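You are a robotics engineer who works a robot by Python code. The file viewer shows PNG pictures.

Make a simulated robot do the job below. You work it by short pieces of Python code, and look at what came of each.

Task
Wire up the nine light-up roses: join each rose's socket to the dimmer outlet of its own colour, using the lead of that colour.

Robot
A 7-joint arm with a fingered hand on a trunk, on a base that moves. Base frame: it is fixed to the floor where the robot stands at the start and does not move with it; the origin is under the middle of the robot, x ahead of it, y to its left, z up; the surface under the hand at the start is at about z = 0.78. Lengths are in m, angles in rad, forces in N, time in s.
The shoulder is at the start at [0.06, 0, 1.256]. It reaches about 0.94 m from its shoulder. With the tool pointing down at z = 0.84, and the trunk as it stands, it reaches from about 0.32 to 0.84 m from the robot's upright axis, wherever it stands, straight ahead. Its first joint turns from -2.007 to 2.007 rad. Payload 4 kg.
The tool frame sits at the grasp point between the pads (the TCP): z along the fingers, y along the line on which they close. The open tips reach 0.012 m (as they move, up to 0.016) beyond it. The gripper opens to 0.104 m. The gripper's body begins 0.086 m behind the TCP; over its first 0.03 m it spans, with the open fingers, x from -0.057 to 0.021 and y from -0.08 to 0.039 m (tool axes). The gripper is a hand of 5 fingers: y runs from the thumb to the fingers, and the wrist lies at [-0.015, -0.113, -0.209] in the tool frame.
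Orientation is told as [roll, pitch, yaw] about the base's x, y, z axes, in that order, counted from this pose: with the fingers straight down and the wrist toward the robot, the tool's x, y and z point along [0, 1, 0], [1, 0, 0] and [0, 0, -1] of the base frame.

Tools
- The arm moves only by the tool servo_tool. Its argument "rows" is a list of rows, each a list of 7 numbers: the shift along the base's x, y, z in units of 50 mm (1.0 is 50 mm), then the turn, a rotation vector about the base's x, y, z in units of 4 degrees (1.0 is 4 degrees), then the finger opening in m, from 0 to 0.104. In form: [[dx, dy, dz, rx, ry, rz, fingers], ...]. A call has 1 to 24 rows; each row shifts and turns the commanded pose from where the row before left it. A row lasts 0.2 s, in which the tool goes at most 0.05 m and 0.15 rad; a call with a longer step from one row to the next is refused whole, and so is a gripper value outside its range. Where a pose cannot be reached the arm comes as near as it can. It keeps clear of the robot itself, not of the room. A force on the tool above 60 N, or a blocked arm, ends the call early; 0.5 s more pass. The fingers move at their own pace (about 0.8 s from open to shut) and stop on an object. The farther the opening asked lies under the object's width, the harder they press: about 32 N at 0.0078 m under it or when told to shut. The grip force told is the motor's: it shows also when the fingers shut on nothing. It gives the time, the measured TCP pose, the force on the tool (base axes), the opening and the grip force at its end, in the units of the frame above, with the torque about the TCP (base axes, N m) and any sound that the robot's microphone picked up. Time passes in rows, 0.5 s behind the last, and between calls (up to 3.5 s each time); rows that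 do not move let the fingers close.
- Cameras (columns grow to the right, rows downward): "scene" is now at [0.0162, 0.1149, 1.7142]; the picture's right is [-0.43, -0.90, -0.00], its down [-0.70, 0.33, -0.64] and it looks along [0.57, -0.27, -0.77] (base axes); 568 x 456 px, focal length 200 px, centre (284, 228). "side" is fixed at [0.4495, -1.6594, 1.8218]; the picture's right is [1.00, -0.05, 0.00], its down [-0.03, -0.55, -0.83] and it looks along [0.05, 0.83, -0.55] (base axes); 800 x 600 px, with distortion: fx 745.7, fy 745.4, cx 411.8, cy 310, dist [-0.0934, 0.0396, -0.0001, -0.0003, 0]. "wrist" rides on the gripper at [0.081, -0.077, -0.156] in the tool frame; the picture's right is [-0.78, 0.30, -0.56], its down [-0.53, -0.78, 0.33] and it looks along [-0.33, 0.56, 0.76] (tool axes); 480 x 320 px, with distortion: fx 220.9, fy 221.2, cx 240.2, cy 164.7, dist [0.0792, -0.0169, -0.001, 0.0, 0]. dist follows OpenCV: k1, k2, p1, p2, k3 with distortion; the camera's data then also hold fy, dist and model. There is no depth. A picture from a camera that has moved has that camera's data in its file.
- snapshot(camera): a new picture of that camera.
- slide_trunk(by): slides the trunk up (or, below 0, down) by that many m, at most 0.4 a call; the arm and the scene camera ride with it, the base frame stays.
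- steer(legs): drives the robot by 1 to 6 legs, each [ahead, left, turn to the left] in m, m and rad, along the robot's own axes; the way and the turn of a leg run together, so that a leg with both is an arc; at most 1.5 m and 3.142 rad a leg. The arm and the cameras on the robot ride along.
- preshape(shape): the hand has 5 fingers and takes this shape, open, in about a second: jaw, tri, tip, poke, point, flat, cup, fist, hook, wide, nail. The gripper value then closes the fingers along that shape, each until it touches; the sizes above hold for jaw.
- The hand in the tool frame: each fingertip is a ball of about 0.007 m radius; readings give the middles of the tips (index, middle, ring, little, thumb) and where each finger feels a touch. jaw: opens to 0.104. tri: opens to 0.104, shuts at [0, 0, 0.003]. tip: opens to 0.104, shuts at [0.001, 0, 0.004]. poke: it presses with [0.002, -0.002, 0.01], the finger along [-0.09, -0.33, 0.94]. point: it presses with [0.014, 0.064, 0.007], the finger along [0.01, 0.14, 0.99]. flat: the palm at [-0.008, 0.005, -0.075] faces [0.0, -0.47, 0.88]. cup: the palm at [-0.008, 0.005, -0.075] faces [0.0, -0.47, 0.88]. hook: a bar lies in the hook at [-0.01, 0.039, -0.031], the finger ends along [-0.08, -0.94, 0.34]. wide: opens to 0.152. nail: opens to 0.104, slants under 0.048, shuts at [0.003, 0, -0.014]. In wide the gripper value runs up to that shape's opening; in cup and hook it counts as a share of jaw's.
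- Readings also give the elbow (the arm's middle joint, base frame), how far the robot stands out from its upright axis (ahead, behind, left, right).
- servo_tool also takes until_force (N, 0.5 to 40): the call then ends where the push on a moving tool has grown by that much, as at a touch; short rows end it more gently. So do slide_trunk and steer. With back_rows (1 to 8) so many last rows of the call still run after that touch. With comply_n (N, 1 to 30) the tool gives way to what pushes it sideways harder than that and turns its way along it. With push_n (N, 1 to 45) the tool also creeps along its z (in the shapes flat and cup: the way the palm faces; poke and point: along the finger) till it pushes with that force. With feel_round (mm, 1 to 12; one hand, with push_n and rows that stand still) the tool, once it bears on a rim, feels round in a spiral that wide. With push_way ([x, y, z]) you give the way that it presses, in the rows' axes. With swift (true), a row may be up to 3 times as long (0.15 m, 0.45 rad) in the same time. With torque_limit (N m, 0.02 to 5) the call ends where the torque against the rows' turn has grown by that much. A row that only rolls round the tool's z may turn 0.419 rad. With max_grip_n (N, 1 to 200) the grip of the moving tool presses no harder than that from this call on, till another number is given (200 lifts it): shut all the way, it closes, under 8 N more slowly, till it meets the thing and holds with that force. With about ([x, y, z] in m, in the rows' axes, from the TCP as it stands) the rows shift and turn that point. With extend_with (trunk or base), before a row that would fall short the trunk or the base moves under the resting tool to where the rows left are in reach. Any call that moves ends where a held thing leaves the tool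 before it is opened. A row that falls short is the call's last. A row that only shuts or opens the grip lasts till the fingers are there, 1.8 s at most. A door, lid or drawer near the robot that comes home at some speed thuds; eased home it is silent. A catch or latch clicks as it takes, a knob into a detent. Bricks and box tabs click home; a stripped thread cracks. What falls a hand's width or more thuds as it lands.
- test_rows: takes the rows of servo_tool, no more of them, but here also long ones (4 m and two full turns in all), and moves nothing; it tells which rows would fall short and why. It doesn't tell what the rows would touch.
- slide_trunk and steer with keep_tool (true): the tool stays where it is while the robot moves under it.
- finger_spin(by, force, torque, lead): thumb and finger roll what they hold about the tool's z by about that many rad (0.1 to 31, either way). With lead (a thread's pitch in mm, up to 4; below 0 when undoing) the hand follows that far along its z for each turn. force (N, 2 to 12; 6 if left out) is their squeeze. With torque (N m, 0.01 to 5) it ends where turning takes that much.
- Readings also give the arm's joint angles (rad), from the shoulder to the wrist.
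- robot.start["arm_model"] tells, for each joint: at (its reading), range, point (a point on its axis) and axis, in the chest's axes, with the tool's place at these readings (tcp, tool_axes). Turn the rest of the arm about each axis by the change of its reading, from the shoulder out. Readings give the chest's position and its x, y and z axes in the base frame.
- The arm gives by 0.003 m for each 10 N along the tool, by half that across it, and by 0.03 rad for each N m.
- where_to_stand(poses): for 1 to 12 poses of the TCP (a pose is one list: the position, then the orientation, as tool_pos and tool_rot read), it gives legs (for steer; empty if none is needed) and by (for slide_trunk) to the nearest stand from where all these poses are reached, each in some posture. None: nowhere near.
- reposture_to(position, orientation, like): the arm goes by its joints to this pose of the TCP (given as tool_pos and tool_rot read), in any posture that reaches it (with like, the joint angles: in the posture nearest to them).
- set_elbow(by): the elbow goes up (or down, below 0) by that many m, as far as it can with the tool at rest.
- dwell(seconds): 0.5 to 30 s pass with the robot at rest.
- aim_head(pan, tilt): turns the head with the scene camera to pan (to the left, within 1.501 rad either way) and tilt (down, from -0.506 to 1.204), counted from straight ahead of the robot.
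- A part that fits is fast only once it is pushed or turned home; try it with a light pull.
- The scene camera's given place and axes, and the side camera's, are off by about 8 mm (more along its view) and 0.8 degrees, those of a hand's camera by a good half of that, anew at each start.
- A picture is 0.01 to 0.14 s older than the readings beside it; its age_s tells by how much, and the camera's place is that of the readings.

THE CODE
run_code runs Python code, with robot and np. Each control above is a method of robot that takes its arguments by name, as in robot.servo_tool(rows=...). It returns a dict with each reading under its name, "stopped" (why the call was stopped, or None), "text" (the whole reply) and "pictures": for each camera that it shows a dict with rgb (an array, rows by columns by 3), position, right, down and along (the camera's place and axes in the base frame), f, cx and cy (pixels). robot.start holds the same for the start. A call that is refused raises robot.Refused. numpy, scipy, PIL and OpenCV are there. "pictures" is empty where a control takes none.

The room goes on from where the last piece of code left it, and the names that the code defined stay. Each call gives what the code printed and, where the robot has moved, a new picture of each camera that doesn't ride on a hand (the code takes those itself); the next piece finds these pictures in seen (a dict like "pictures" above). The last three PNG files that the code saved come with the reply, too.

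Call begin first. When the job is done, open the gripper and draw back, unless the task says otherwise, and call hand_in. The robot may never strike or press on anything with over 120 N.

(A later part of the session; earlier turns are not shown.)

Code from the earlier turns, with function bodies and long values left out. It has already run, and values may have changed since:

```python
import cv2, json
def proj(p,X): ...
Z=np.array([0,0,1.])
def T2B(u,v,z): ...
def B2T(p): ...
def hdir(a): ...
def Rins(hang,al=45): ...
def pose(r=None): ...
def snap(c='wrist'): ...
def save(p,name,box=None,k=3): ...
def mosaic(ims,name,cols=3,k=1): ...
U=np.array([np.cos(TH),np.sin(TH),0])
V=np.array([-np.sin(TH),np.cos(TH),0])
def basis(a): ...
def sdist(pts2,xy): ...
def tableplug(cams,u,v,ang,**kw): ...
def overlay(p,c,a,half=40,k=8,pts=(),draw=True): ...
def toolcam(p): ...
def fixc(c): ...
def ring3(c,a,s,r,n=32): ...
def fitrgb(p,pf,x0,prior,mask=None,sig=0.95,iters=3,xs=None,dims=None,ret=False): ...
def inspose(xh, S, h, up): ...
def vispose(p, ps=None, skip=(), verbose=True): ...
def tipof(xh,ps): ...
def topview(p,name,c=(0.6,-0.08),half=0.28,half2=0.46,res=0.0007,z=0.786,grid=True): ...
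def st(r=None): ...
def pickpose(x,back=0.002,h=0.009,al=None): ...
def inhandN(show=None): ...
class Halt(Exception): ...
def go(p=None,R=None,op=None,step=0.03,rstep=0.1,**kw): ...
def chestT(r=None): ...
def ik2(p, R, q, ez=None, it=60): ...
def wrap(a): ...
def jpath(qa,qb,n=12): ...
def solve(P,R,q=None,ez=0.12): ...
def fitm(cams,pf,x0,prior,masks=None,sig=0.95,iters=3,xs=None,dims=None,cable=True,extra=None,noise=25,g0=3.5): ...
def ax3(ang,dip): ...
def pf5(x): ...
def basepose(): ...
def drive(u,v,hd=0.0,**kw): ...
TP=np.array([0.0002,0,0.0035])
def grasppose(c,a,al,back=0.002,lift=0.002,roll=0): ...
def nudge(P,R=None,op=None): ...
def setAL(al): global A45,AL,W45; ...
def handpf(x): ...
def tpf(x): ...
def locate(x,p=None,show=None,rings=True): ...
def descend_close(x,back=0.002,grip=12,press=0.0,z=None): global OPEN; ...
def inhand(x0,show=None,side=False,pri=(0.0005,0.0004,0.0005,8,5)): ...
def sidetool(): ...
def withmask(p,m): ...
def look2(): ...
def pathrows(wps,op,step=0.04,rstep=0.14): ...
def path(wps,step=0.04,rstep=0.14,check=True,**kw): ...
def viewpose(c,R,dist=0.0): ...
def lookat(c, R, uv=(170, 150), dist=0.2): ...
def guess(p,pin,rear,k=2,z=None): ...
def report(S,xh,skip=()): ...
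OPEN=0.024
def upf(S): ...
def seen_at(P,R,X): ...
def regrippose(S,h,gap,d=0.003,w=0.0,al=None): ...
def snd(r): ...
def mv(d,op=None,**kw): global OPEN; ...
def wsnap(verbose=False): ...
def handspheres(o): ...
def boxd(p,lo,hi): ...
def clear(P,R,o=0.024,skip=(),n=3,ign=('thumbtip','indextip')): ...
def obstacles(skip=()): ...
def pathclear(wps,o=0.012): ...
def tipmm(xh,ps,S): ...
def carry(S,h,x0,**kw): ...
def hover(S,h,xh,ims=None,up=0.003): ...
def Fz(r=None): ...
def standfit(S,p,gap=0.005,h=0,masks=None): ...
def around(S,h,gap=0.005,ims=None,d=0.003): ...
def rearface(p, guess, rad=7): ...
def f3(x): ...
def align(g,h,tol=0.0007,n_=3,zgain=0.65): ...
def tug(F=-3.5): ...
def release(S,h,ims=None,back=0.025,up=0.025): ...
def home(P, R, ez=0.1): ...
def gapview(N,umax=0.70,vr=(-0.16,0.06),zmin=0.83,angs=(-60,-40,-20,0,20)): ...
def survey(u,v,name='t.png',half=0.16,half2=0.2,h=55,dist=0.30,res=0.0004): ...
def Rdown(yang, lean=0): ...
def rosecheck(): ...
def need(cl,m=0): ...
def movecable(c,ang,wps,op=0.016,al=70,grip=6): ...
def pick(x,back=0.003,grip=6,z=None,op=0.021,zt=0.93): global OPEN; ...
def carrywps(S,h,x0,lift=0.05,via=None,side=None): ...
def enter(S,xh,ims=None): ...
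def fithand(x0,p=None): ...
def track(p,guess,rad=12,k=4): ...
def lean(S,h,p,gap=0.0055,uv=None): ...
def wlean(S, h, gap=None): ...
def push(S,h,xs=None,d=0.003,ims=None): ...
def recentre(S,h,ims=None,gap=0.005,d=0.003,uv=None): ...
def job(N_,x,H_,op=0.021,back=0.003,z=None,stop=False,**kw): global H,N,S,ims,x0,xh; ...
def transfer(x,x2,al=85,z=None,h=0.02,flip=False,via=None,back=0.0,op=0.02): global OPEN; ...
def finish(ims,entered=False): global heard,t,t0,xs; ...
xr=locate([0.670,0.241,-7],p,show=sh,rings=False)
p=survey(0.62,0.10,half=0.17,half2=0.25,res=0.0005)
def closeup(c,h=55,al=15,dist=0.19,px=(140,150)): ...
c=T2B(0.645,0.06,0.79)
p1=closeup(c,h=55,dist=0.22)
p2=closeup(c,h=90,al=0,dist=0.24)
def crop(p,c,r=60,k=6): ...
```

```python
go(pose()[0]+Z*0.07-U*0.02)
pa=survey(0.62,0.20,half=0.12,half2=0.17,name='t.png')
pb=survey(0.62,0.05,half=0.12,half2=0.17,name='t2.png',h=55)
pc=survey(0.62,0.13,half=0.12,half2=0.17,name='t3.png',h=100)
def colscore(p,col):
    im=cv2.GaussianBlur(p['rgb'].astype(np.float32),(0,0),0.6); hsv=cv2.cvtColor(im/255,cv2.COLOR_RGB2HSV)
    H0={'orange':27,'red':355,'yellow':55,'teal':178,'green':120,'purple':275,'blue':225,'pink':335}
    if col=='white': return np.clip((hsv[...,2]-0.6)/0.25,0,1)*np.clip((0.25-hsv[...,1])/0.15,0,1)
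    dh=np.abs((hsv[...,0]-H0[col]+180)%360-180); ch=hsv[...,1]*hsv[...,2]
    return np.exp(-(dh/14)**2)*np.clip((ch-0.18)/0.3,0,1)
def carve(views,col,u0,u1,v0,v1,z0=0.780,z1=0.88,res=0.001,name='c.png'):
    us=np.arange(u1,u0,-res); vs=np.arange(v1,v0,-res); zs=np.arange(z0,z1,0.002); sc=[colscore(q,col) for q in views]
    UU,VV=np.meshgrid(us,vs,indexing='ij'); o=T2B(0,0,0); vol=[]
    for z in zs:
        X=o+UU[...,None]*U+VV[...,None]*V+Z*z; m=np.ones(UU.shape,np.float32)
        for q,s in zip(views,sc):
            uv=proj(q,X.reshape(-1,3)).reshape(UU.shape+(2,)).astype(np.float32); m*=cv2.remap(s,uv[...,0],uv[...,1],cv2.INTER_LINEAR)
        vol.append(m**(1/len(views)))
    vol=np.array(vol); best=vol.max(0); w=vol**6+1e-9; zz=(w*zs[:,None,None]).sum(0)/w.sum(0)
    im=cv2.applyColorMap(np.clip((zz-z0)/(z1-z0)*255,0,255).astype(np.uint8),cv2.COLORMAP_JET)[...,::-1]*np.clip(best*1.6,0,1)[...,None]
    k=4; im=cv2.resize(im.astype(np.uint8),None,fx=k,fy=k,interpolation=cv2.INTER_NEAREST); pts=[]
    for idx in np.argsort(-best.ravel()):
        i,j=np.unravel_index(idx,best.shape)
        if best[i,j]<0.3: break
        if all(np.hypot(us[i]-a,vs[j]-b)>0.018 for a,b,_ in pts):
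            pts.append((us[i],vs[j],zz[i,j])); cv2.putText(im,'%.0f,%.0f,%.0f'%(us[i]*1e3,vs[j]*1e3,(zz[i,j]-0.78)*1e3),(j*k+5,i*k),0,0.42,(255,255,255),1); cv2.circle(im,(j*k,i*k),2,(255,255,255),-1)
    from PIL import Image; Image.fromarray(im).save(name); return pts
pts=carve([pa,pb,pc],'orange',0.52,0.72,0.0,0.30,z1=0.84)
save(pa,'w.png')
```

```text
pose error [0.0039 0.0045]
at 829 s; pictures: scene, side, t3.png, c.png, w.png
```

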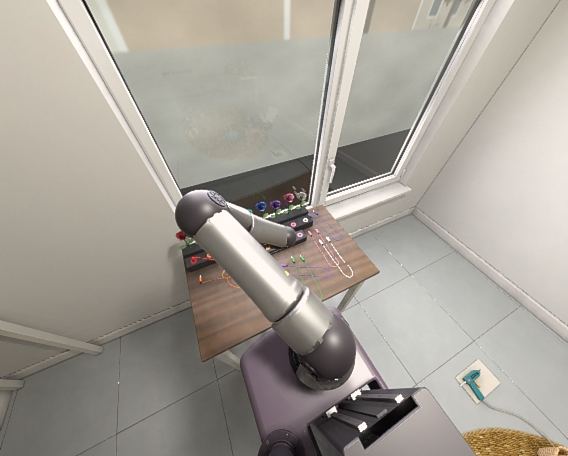

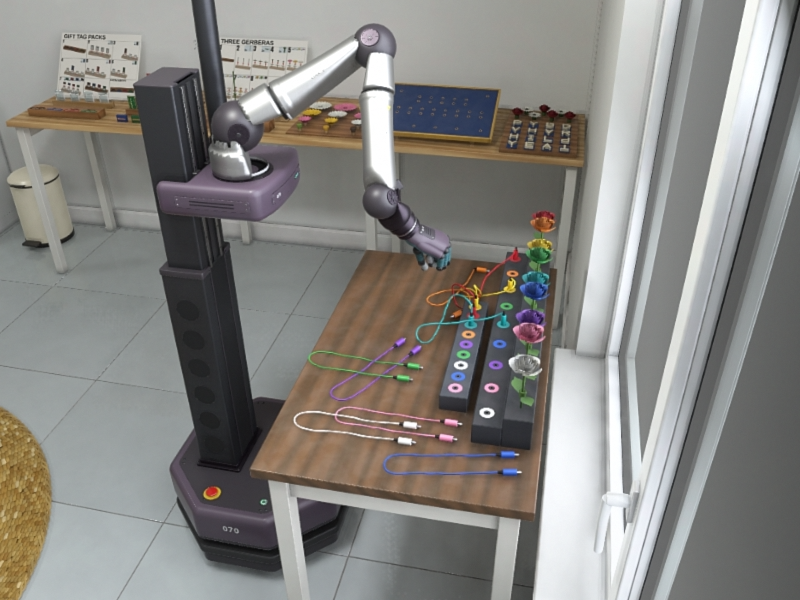

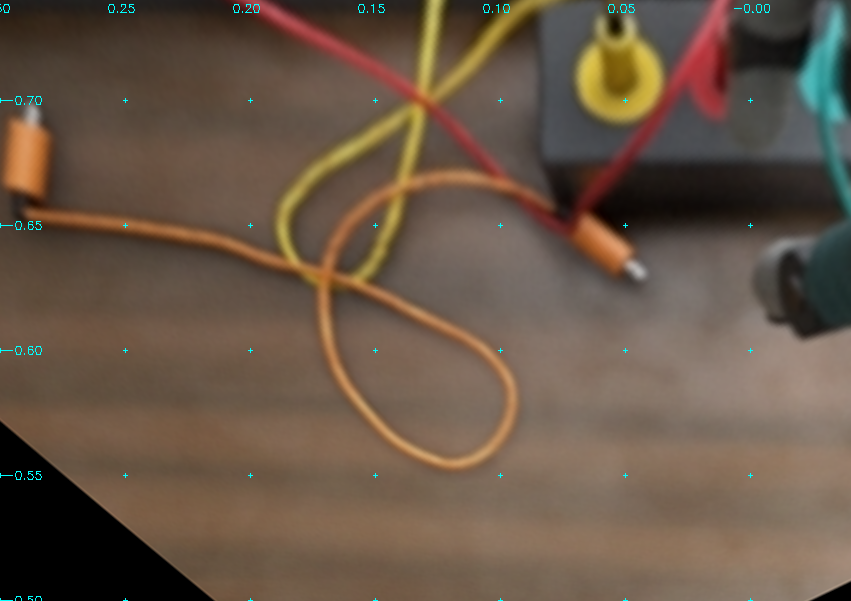

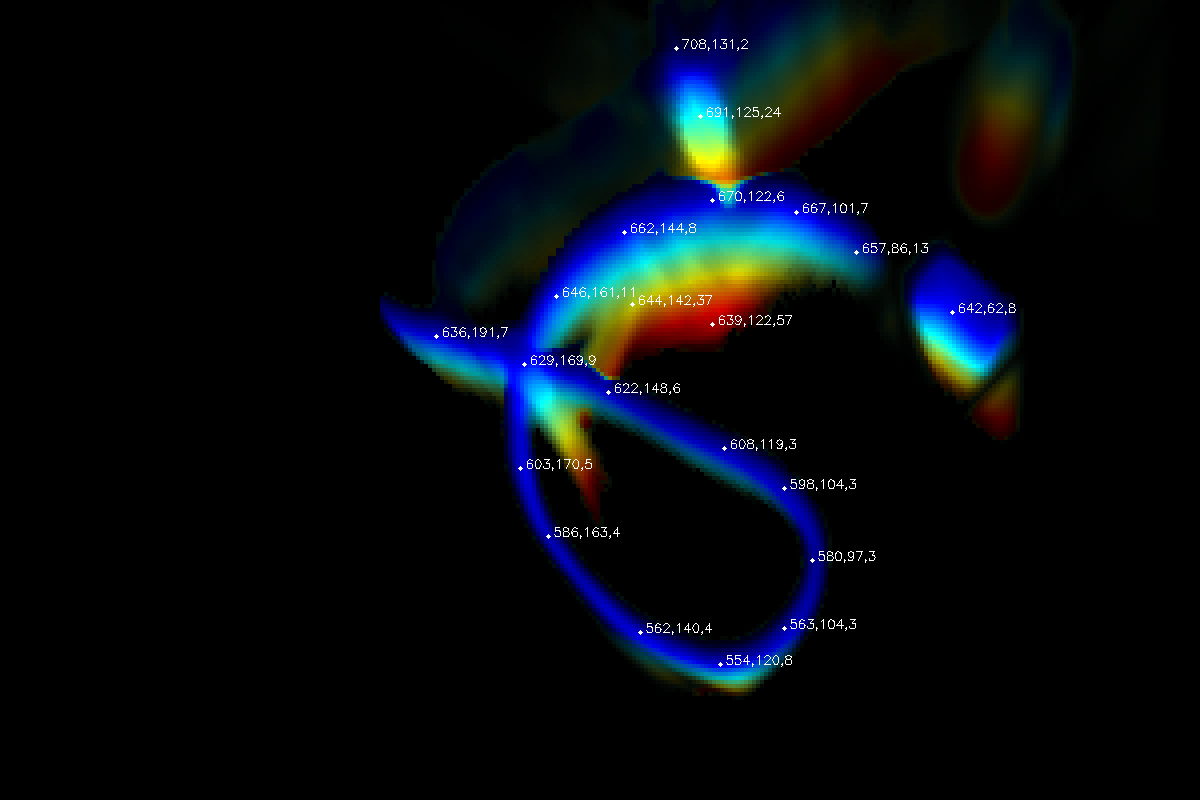

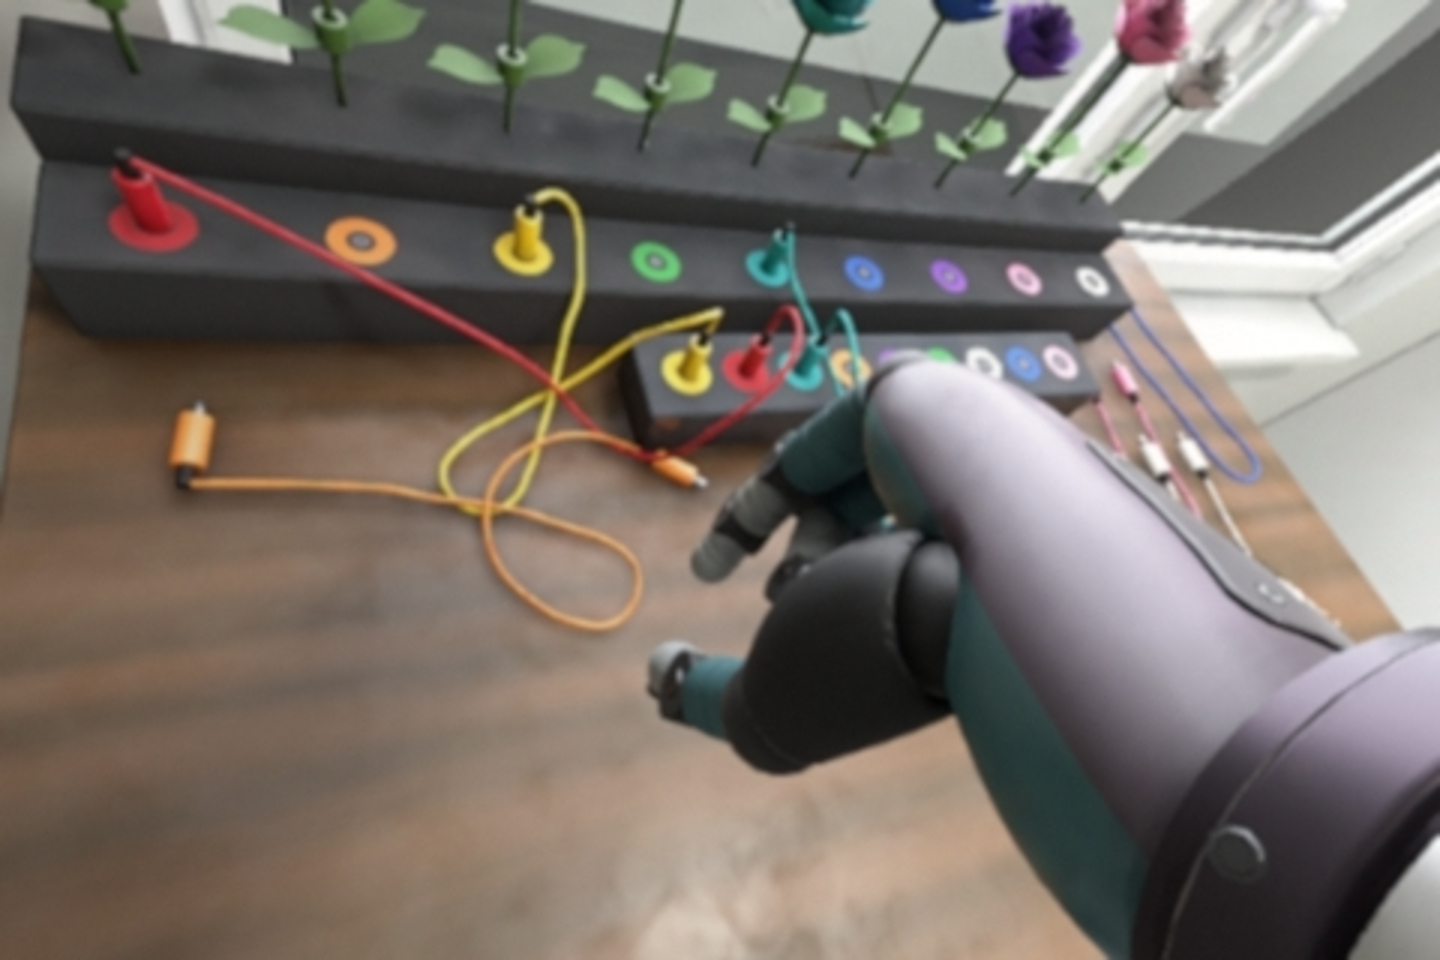

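```python
def Rc(a,al=70): return grasppose(np.zeros(3),hdir(a),al)[1]
def holdcable(c,ang,op=0.016,al=70,grip=6):
    R=Rc(ang,al); P=c-R@TP; need(clear(P,R,op),3)
    go(np.r_[pose()[0][:2],max(0.93,pose()[0][2])]); go(np.r_[P[:2],0.93],R,op=op,rstep=0.14,step=0.045); go(P+Z*0.02,R); r=go(P,R,step=0.004,until_force=2.5)
    if abs(pose()[0][2]-P[2])>0.003: raise Halt('touched early')
    mv([0,0,0],op=0.0,max_grip_n=grip); st()
def pullcable(wps,al=70,f=4):
    w=[(T2B(*q[:3])-Rc(q[3],al)@TP,Rc(q[3],al),0.015) for q in wps]; need(pathclear(w),3)
    r=path(w,until_force=f); st()
holdcable(T2B(0.608,0.171,0.787),0)
a=snap()['rgb']
pullcable([(0.608,0.175,0.80,0),(0.61,0.215,0.81,-20),(0.61,0.27,0.81,-40)])
mosaic([a,snap()['rgb']],'m.png',2,k=1.6)
```

```text
clearance (12, 'indexDIP', 'table')
pose error [0.0037 0.0092]
pose error [0.0046 0.0044]
STOPPED: stopped in row 6: the force on the tool changed by as much as was asked; the commanded pose now lies on the row's line, as far along as the tool got
t 837.2 uvz [0.6092 0.1709 0.7933] F [0.2 0.2 0.7] op 0.0 grip 3.3 tips [[0.0012, 0.004, 0.0043], [-0.0003, -0.0044, 0.003]] touch None 
clearance (16, 'indexDIP', 'table')
t 842.0 uvz [0.609  0.2697 0.8117] F [-0.2 -0.1 -0.4] op 0.0 grip 6.4 tips [[0.0014, 0.002, 0.0034], [-0.0003, -0.0058, 0.0034]] touch None
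at 842 s; pictures: scene, side, m.png
```

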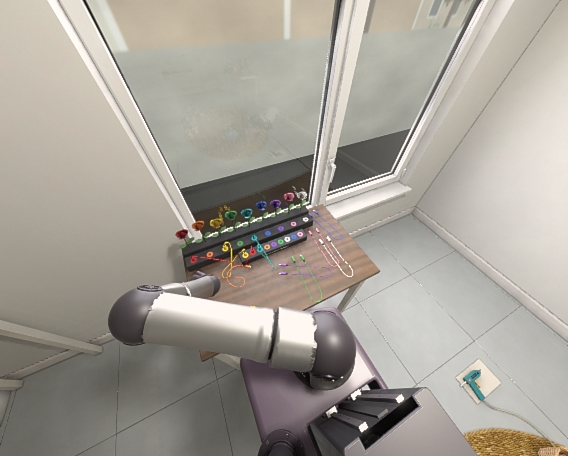

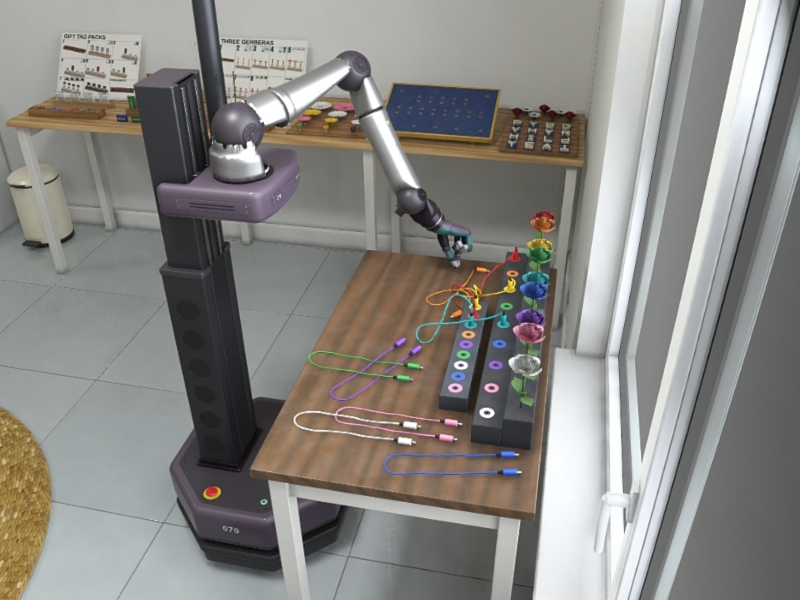

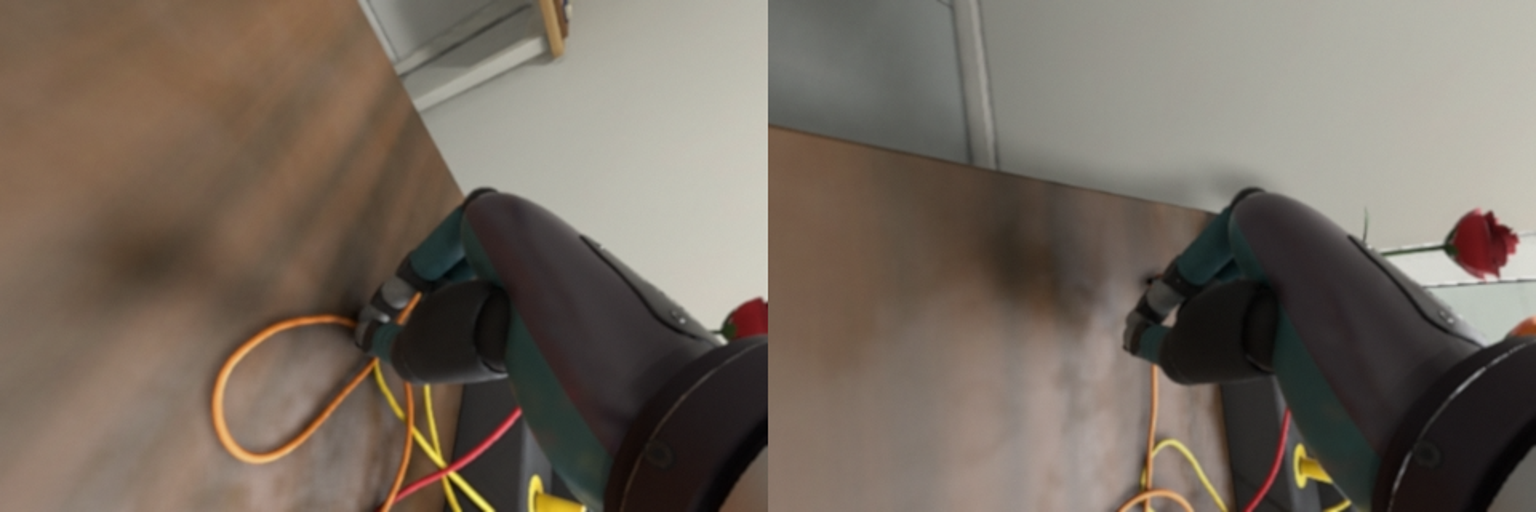

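```python
mv([0,0,0],op=0.016)
go(pose()[0]+Z*0.06)
pa=survey(0.62,0.20,half=0.12,half2=0.17,name='t.png')
pb=survey(0.62,0.08,half=0.12,half2=0.17,name='t2.png',h=55)
pts=carve([pa,pb],'orange',0.58,0.69,0.09,0.23,z1=0.82,res=0.0005)
print(np.round(pts,4))
```

```text
pose error [0.0035 0.0038]
[[0.69   0.125  0.8053]
 [0.629  0.1685 0.7875]
 [0.6625 0.092  0.7886]
 [0.6515 0.1125 0.816 ]
 [0.6475 0.2285 0.7833]
 [0.646  0.16   0.7921]
 [0.671  0.1125 0.7848]
 [0.6375 0.1885 0.7811]
 [0.611  0.171  0.7869]
 [0.599  0.107  0.7826]
 [0.6575 0.143  0.7962]
 [0.6395 0.212  0.7936]
 [0.584  0.1625 0.7848]
 [0.671  0.1305 0.7819]
 [0.5805 0.097  0.7833]
 [0.61   0.1305 0.7864]
 [0.6195 0.146  0.7849]
 [0.6195 0.189  0.8175]
 [0.6445 0.0955 0.8169]
 [0.593  0.124  0.8155]]
at 852 s; pictures: scene, side, t.png, t2.png, c.png
```

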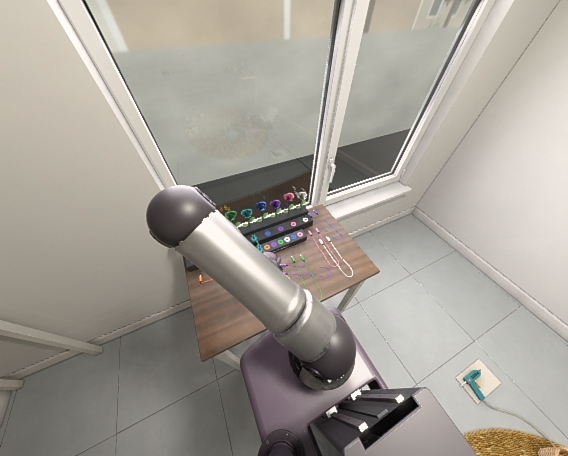

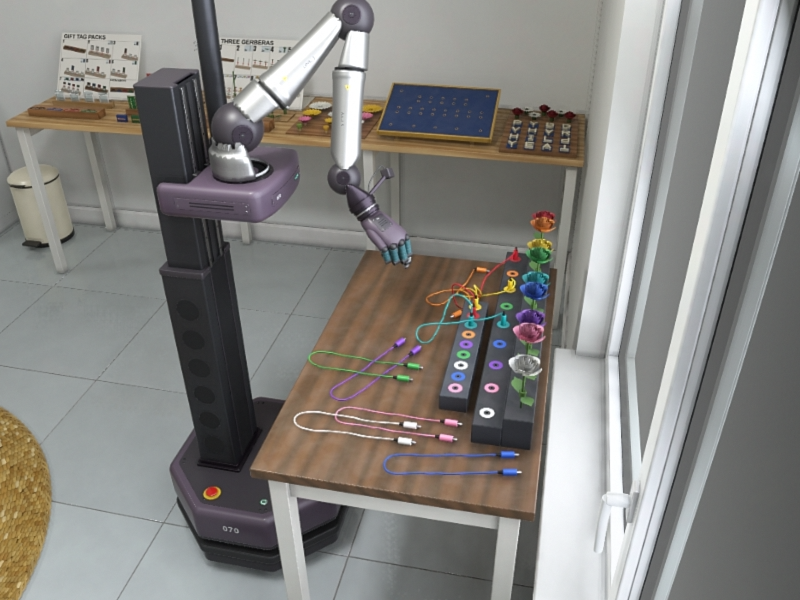

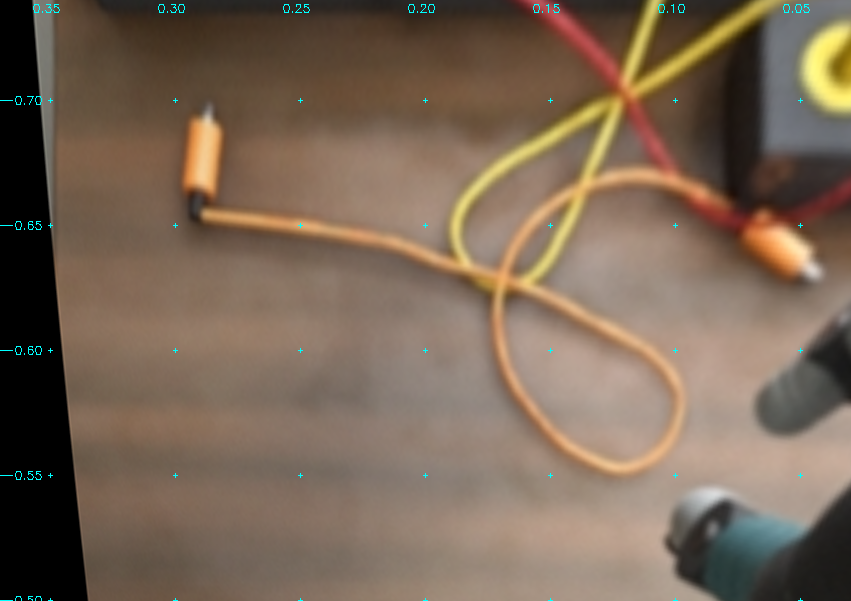

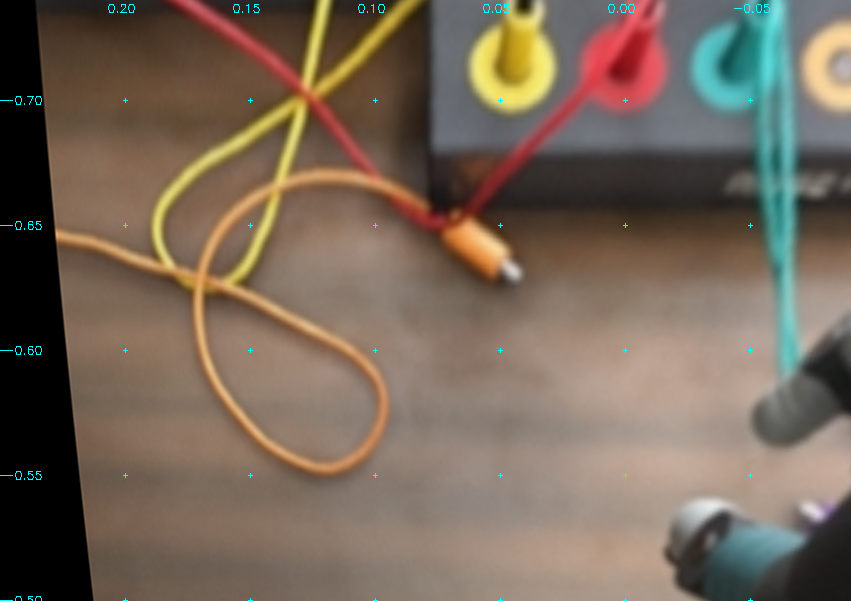

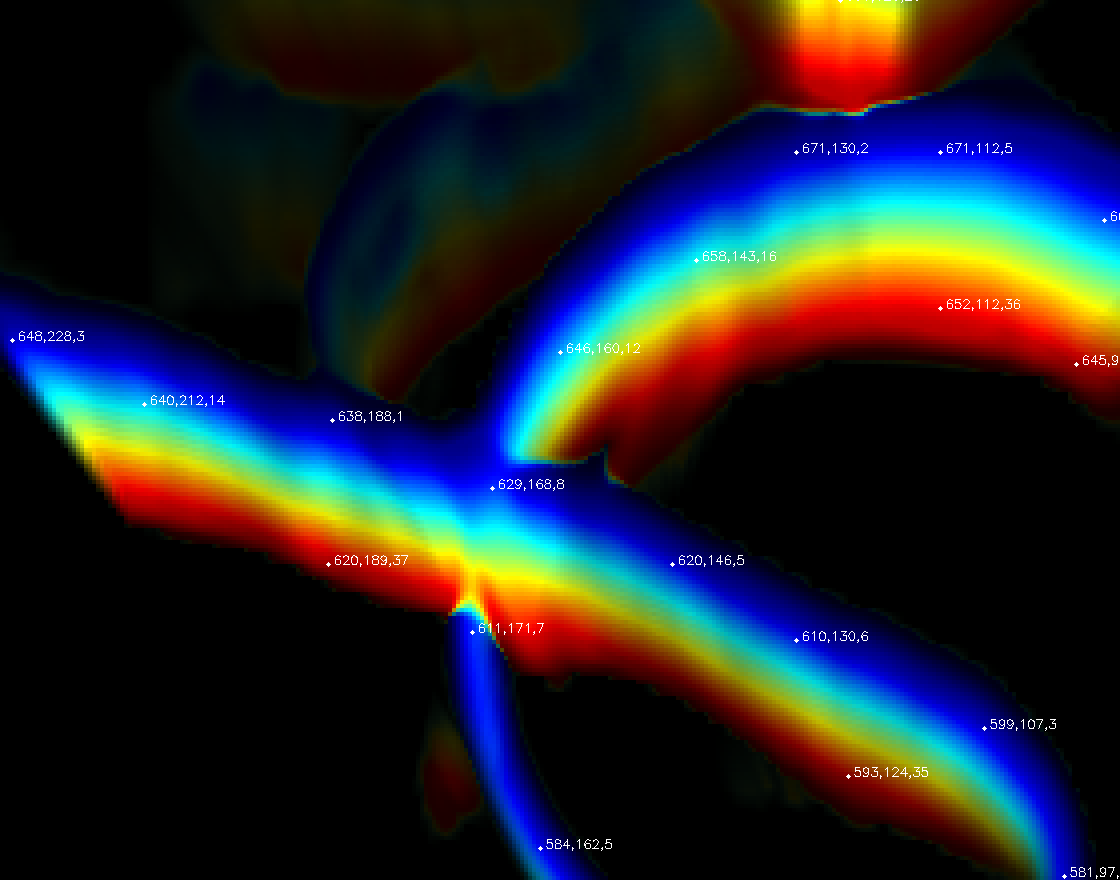

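```python
holdcable(T2B(0.645,0.161,0.7895),-30,al=50,op=0.014)
a=snap()['rgb']
pullcable([(0.643,0.168,0.803,-30)],al=50)
mosaic([a,snap()['rgb']],'m.png',2,k=1.6)
```

```text
clearance (12, 'indexDIP', 'table')
t 860.8 uvz [0.6447 0.1617 0.7921] F [-0.3  0.2  3.2] op 0.0 grip 6.8 tips [[0.0017, 0.0028, 0.0046], [0.0001, -0.0082, 0.0033]] touch None 
clearance (13, 'indexDIP', 'table')
t 862.9 uvz [0.6405 0.1693 0.8039] F [-0.4  0.5 -0.4] op 0.0 grip 6.2 tips [[0.0017, 0.0028, 0.0046], [0.0001, -0.0082, 0.0033]] touch None
at 863 s; pictures: scene, side, m.png
```

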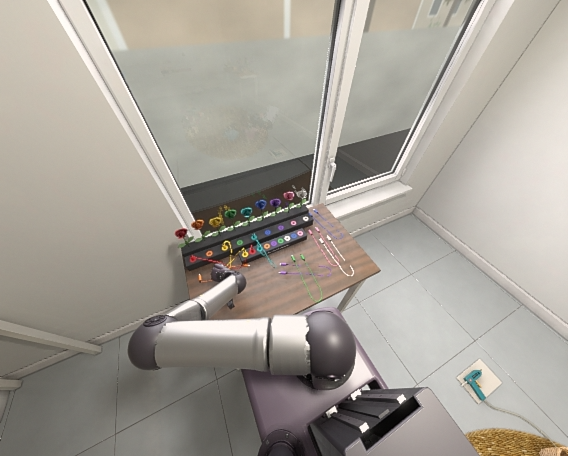

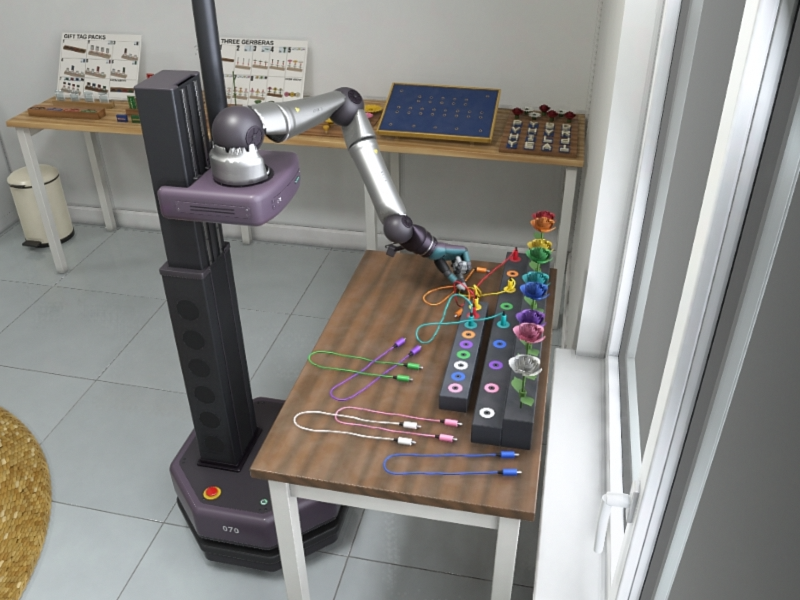

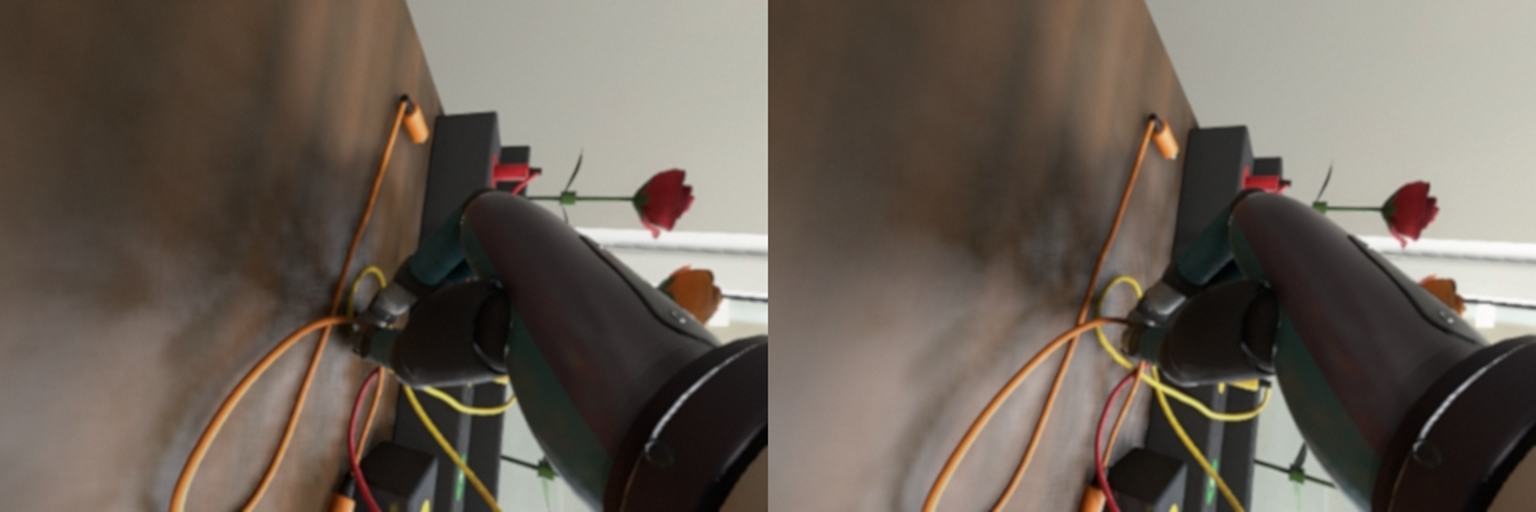

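```python
pullcable([(0.64,0.21,0.81,-35),(0.625,0.26,0.81,-45)],al=50)
a=snap()['rgb']; s=snap('side')
mosaic([cv2.resize(a,None,fx=1.6,fy=1.6),cv2.resize(s['rgb'][230:358,380:572],None,fx=4,fy=4,interpolation=cv2.INTER_CUBIC)],'m.png',2)
```

```text
clearance (24, 'indexDIP', 'table')
t 867.4 uvz [0.6237 0.2586 0.8144] F [ 0.  -0.4  1. ] op 0.0 grip 6.0 tips [[0.0017, 0.0028, 0.0046], [0.0001, -0.0082, 0.0033]] touch None
at 867 s; pictures: scene, side, m.png
```

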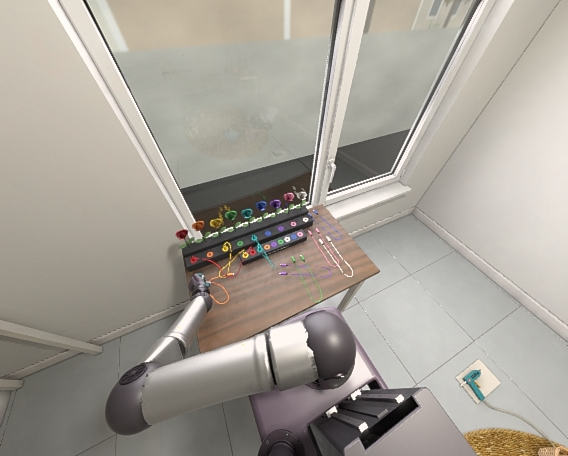

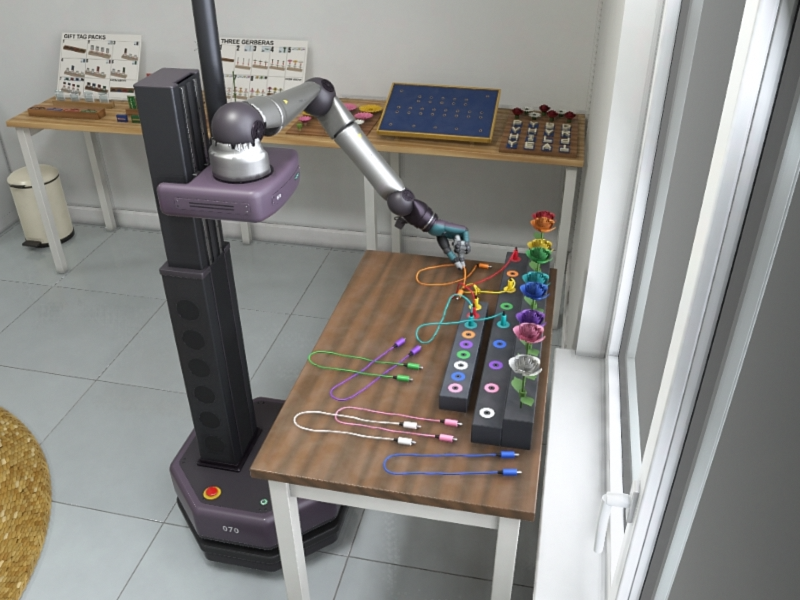

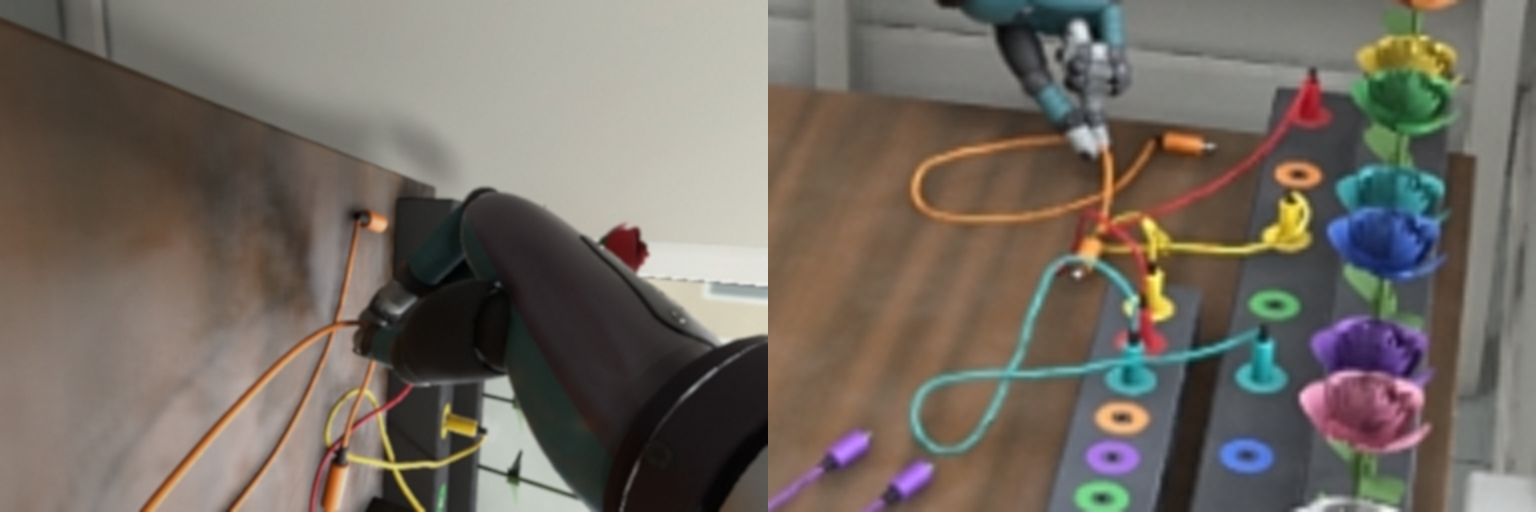

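```python
pullcable([(0.61,0.285,0.835,-50),(0.57,0.30,0.84,-45)],al=50)
a=snap()['rgb']; s=snap('side')
mosaic([cv2.resize(a,None,fx=1.6,fy=1.6),cv2.resize(s['rgb'][230:358,380:572],None,fx=4,fy=4,interpolation=cv2.INTER_CUBIC)],'m.png',2)
```

```text
clearance (36, 'indexDIP', 'table')
t 874.8 uvz [0.5681 0.3044 0.8412] F [-0.4  0.2 -0.1] op 0.0 grip 6.1 tips [[0.0017, 0.0028, 0.0046], [-0.0009, -0.008, 0.0044]] touch None
at 875 s; pictures: scene, side, m.png
```

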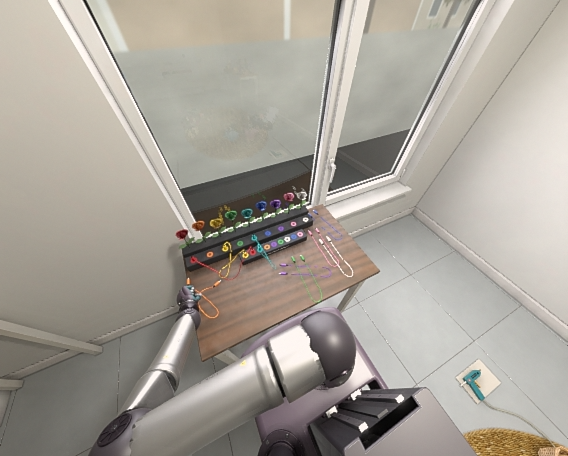

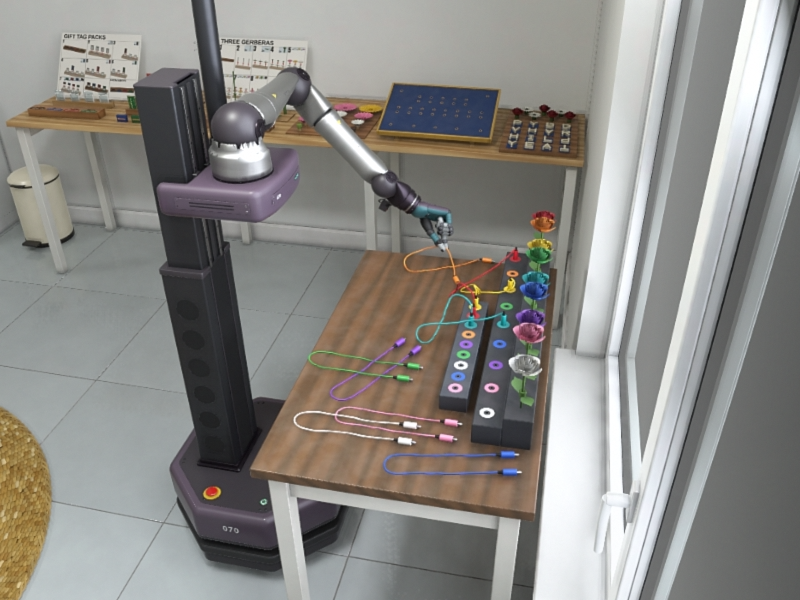

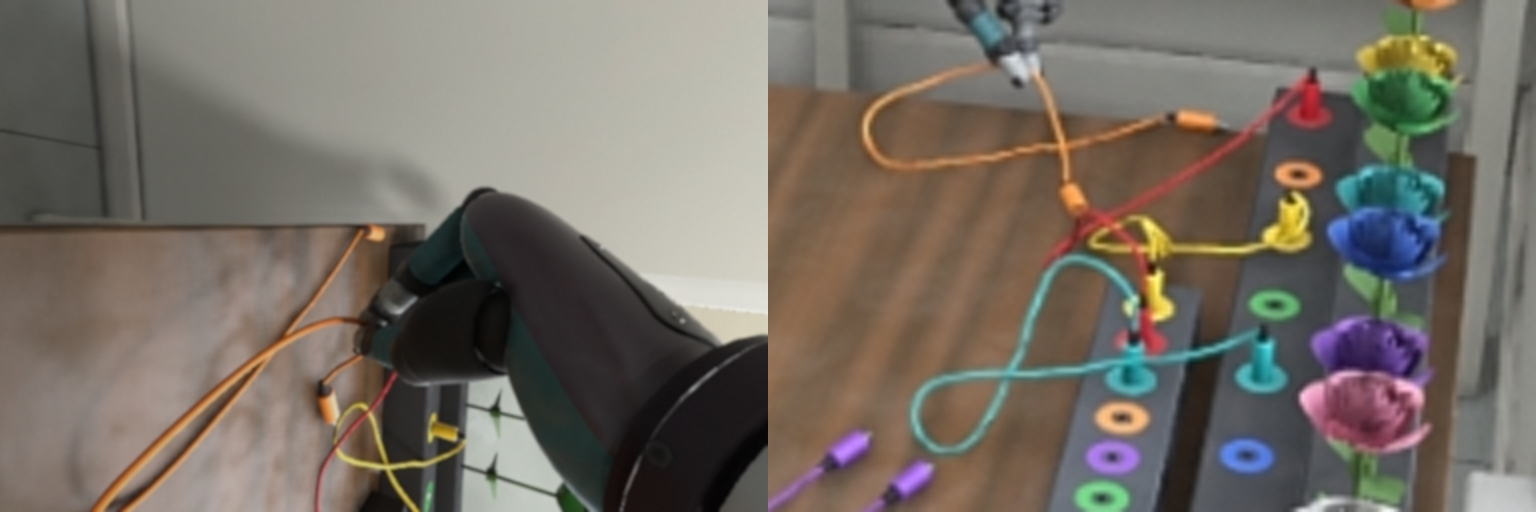

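```python
pullcable([(0.51,0.26,0.83,-30),(0.46,0.19,0.81,-10),(0.44,0.14,0.797,5)],al=50)
mv([0,0,0],op=0.02); go(np.r_[pose()[0][:2],0.93],step=0.02)
p=survey(0.58,0.22,half=0.19,half2=0.2,res=0.0005); save(p,'w.png')
```

```text
clearance (19, 'indexDIP', 'table')
t 885.1 uvz [0.4387 0.1399 0.8015] F [-0.1 -0.5 -0.2] op 0.0 grip 5.9 tips [[0.0017, 0.0028, 0.0046], [0.0, -0.0074, 0.0049]] touch None
at 894 s; pictures: scene, side, t.png, w.png
```

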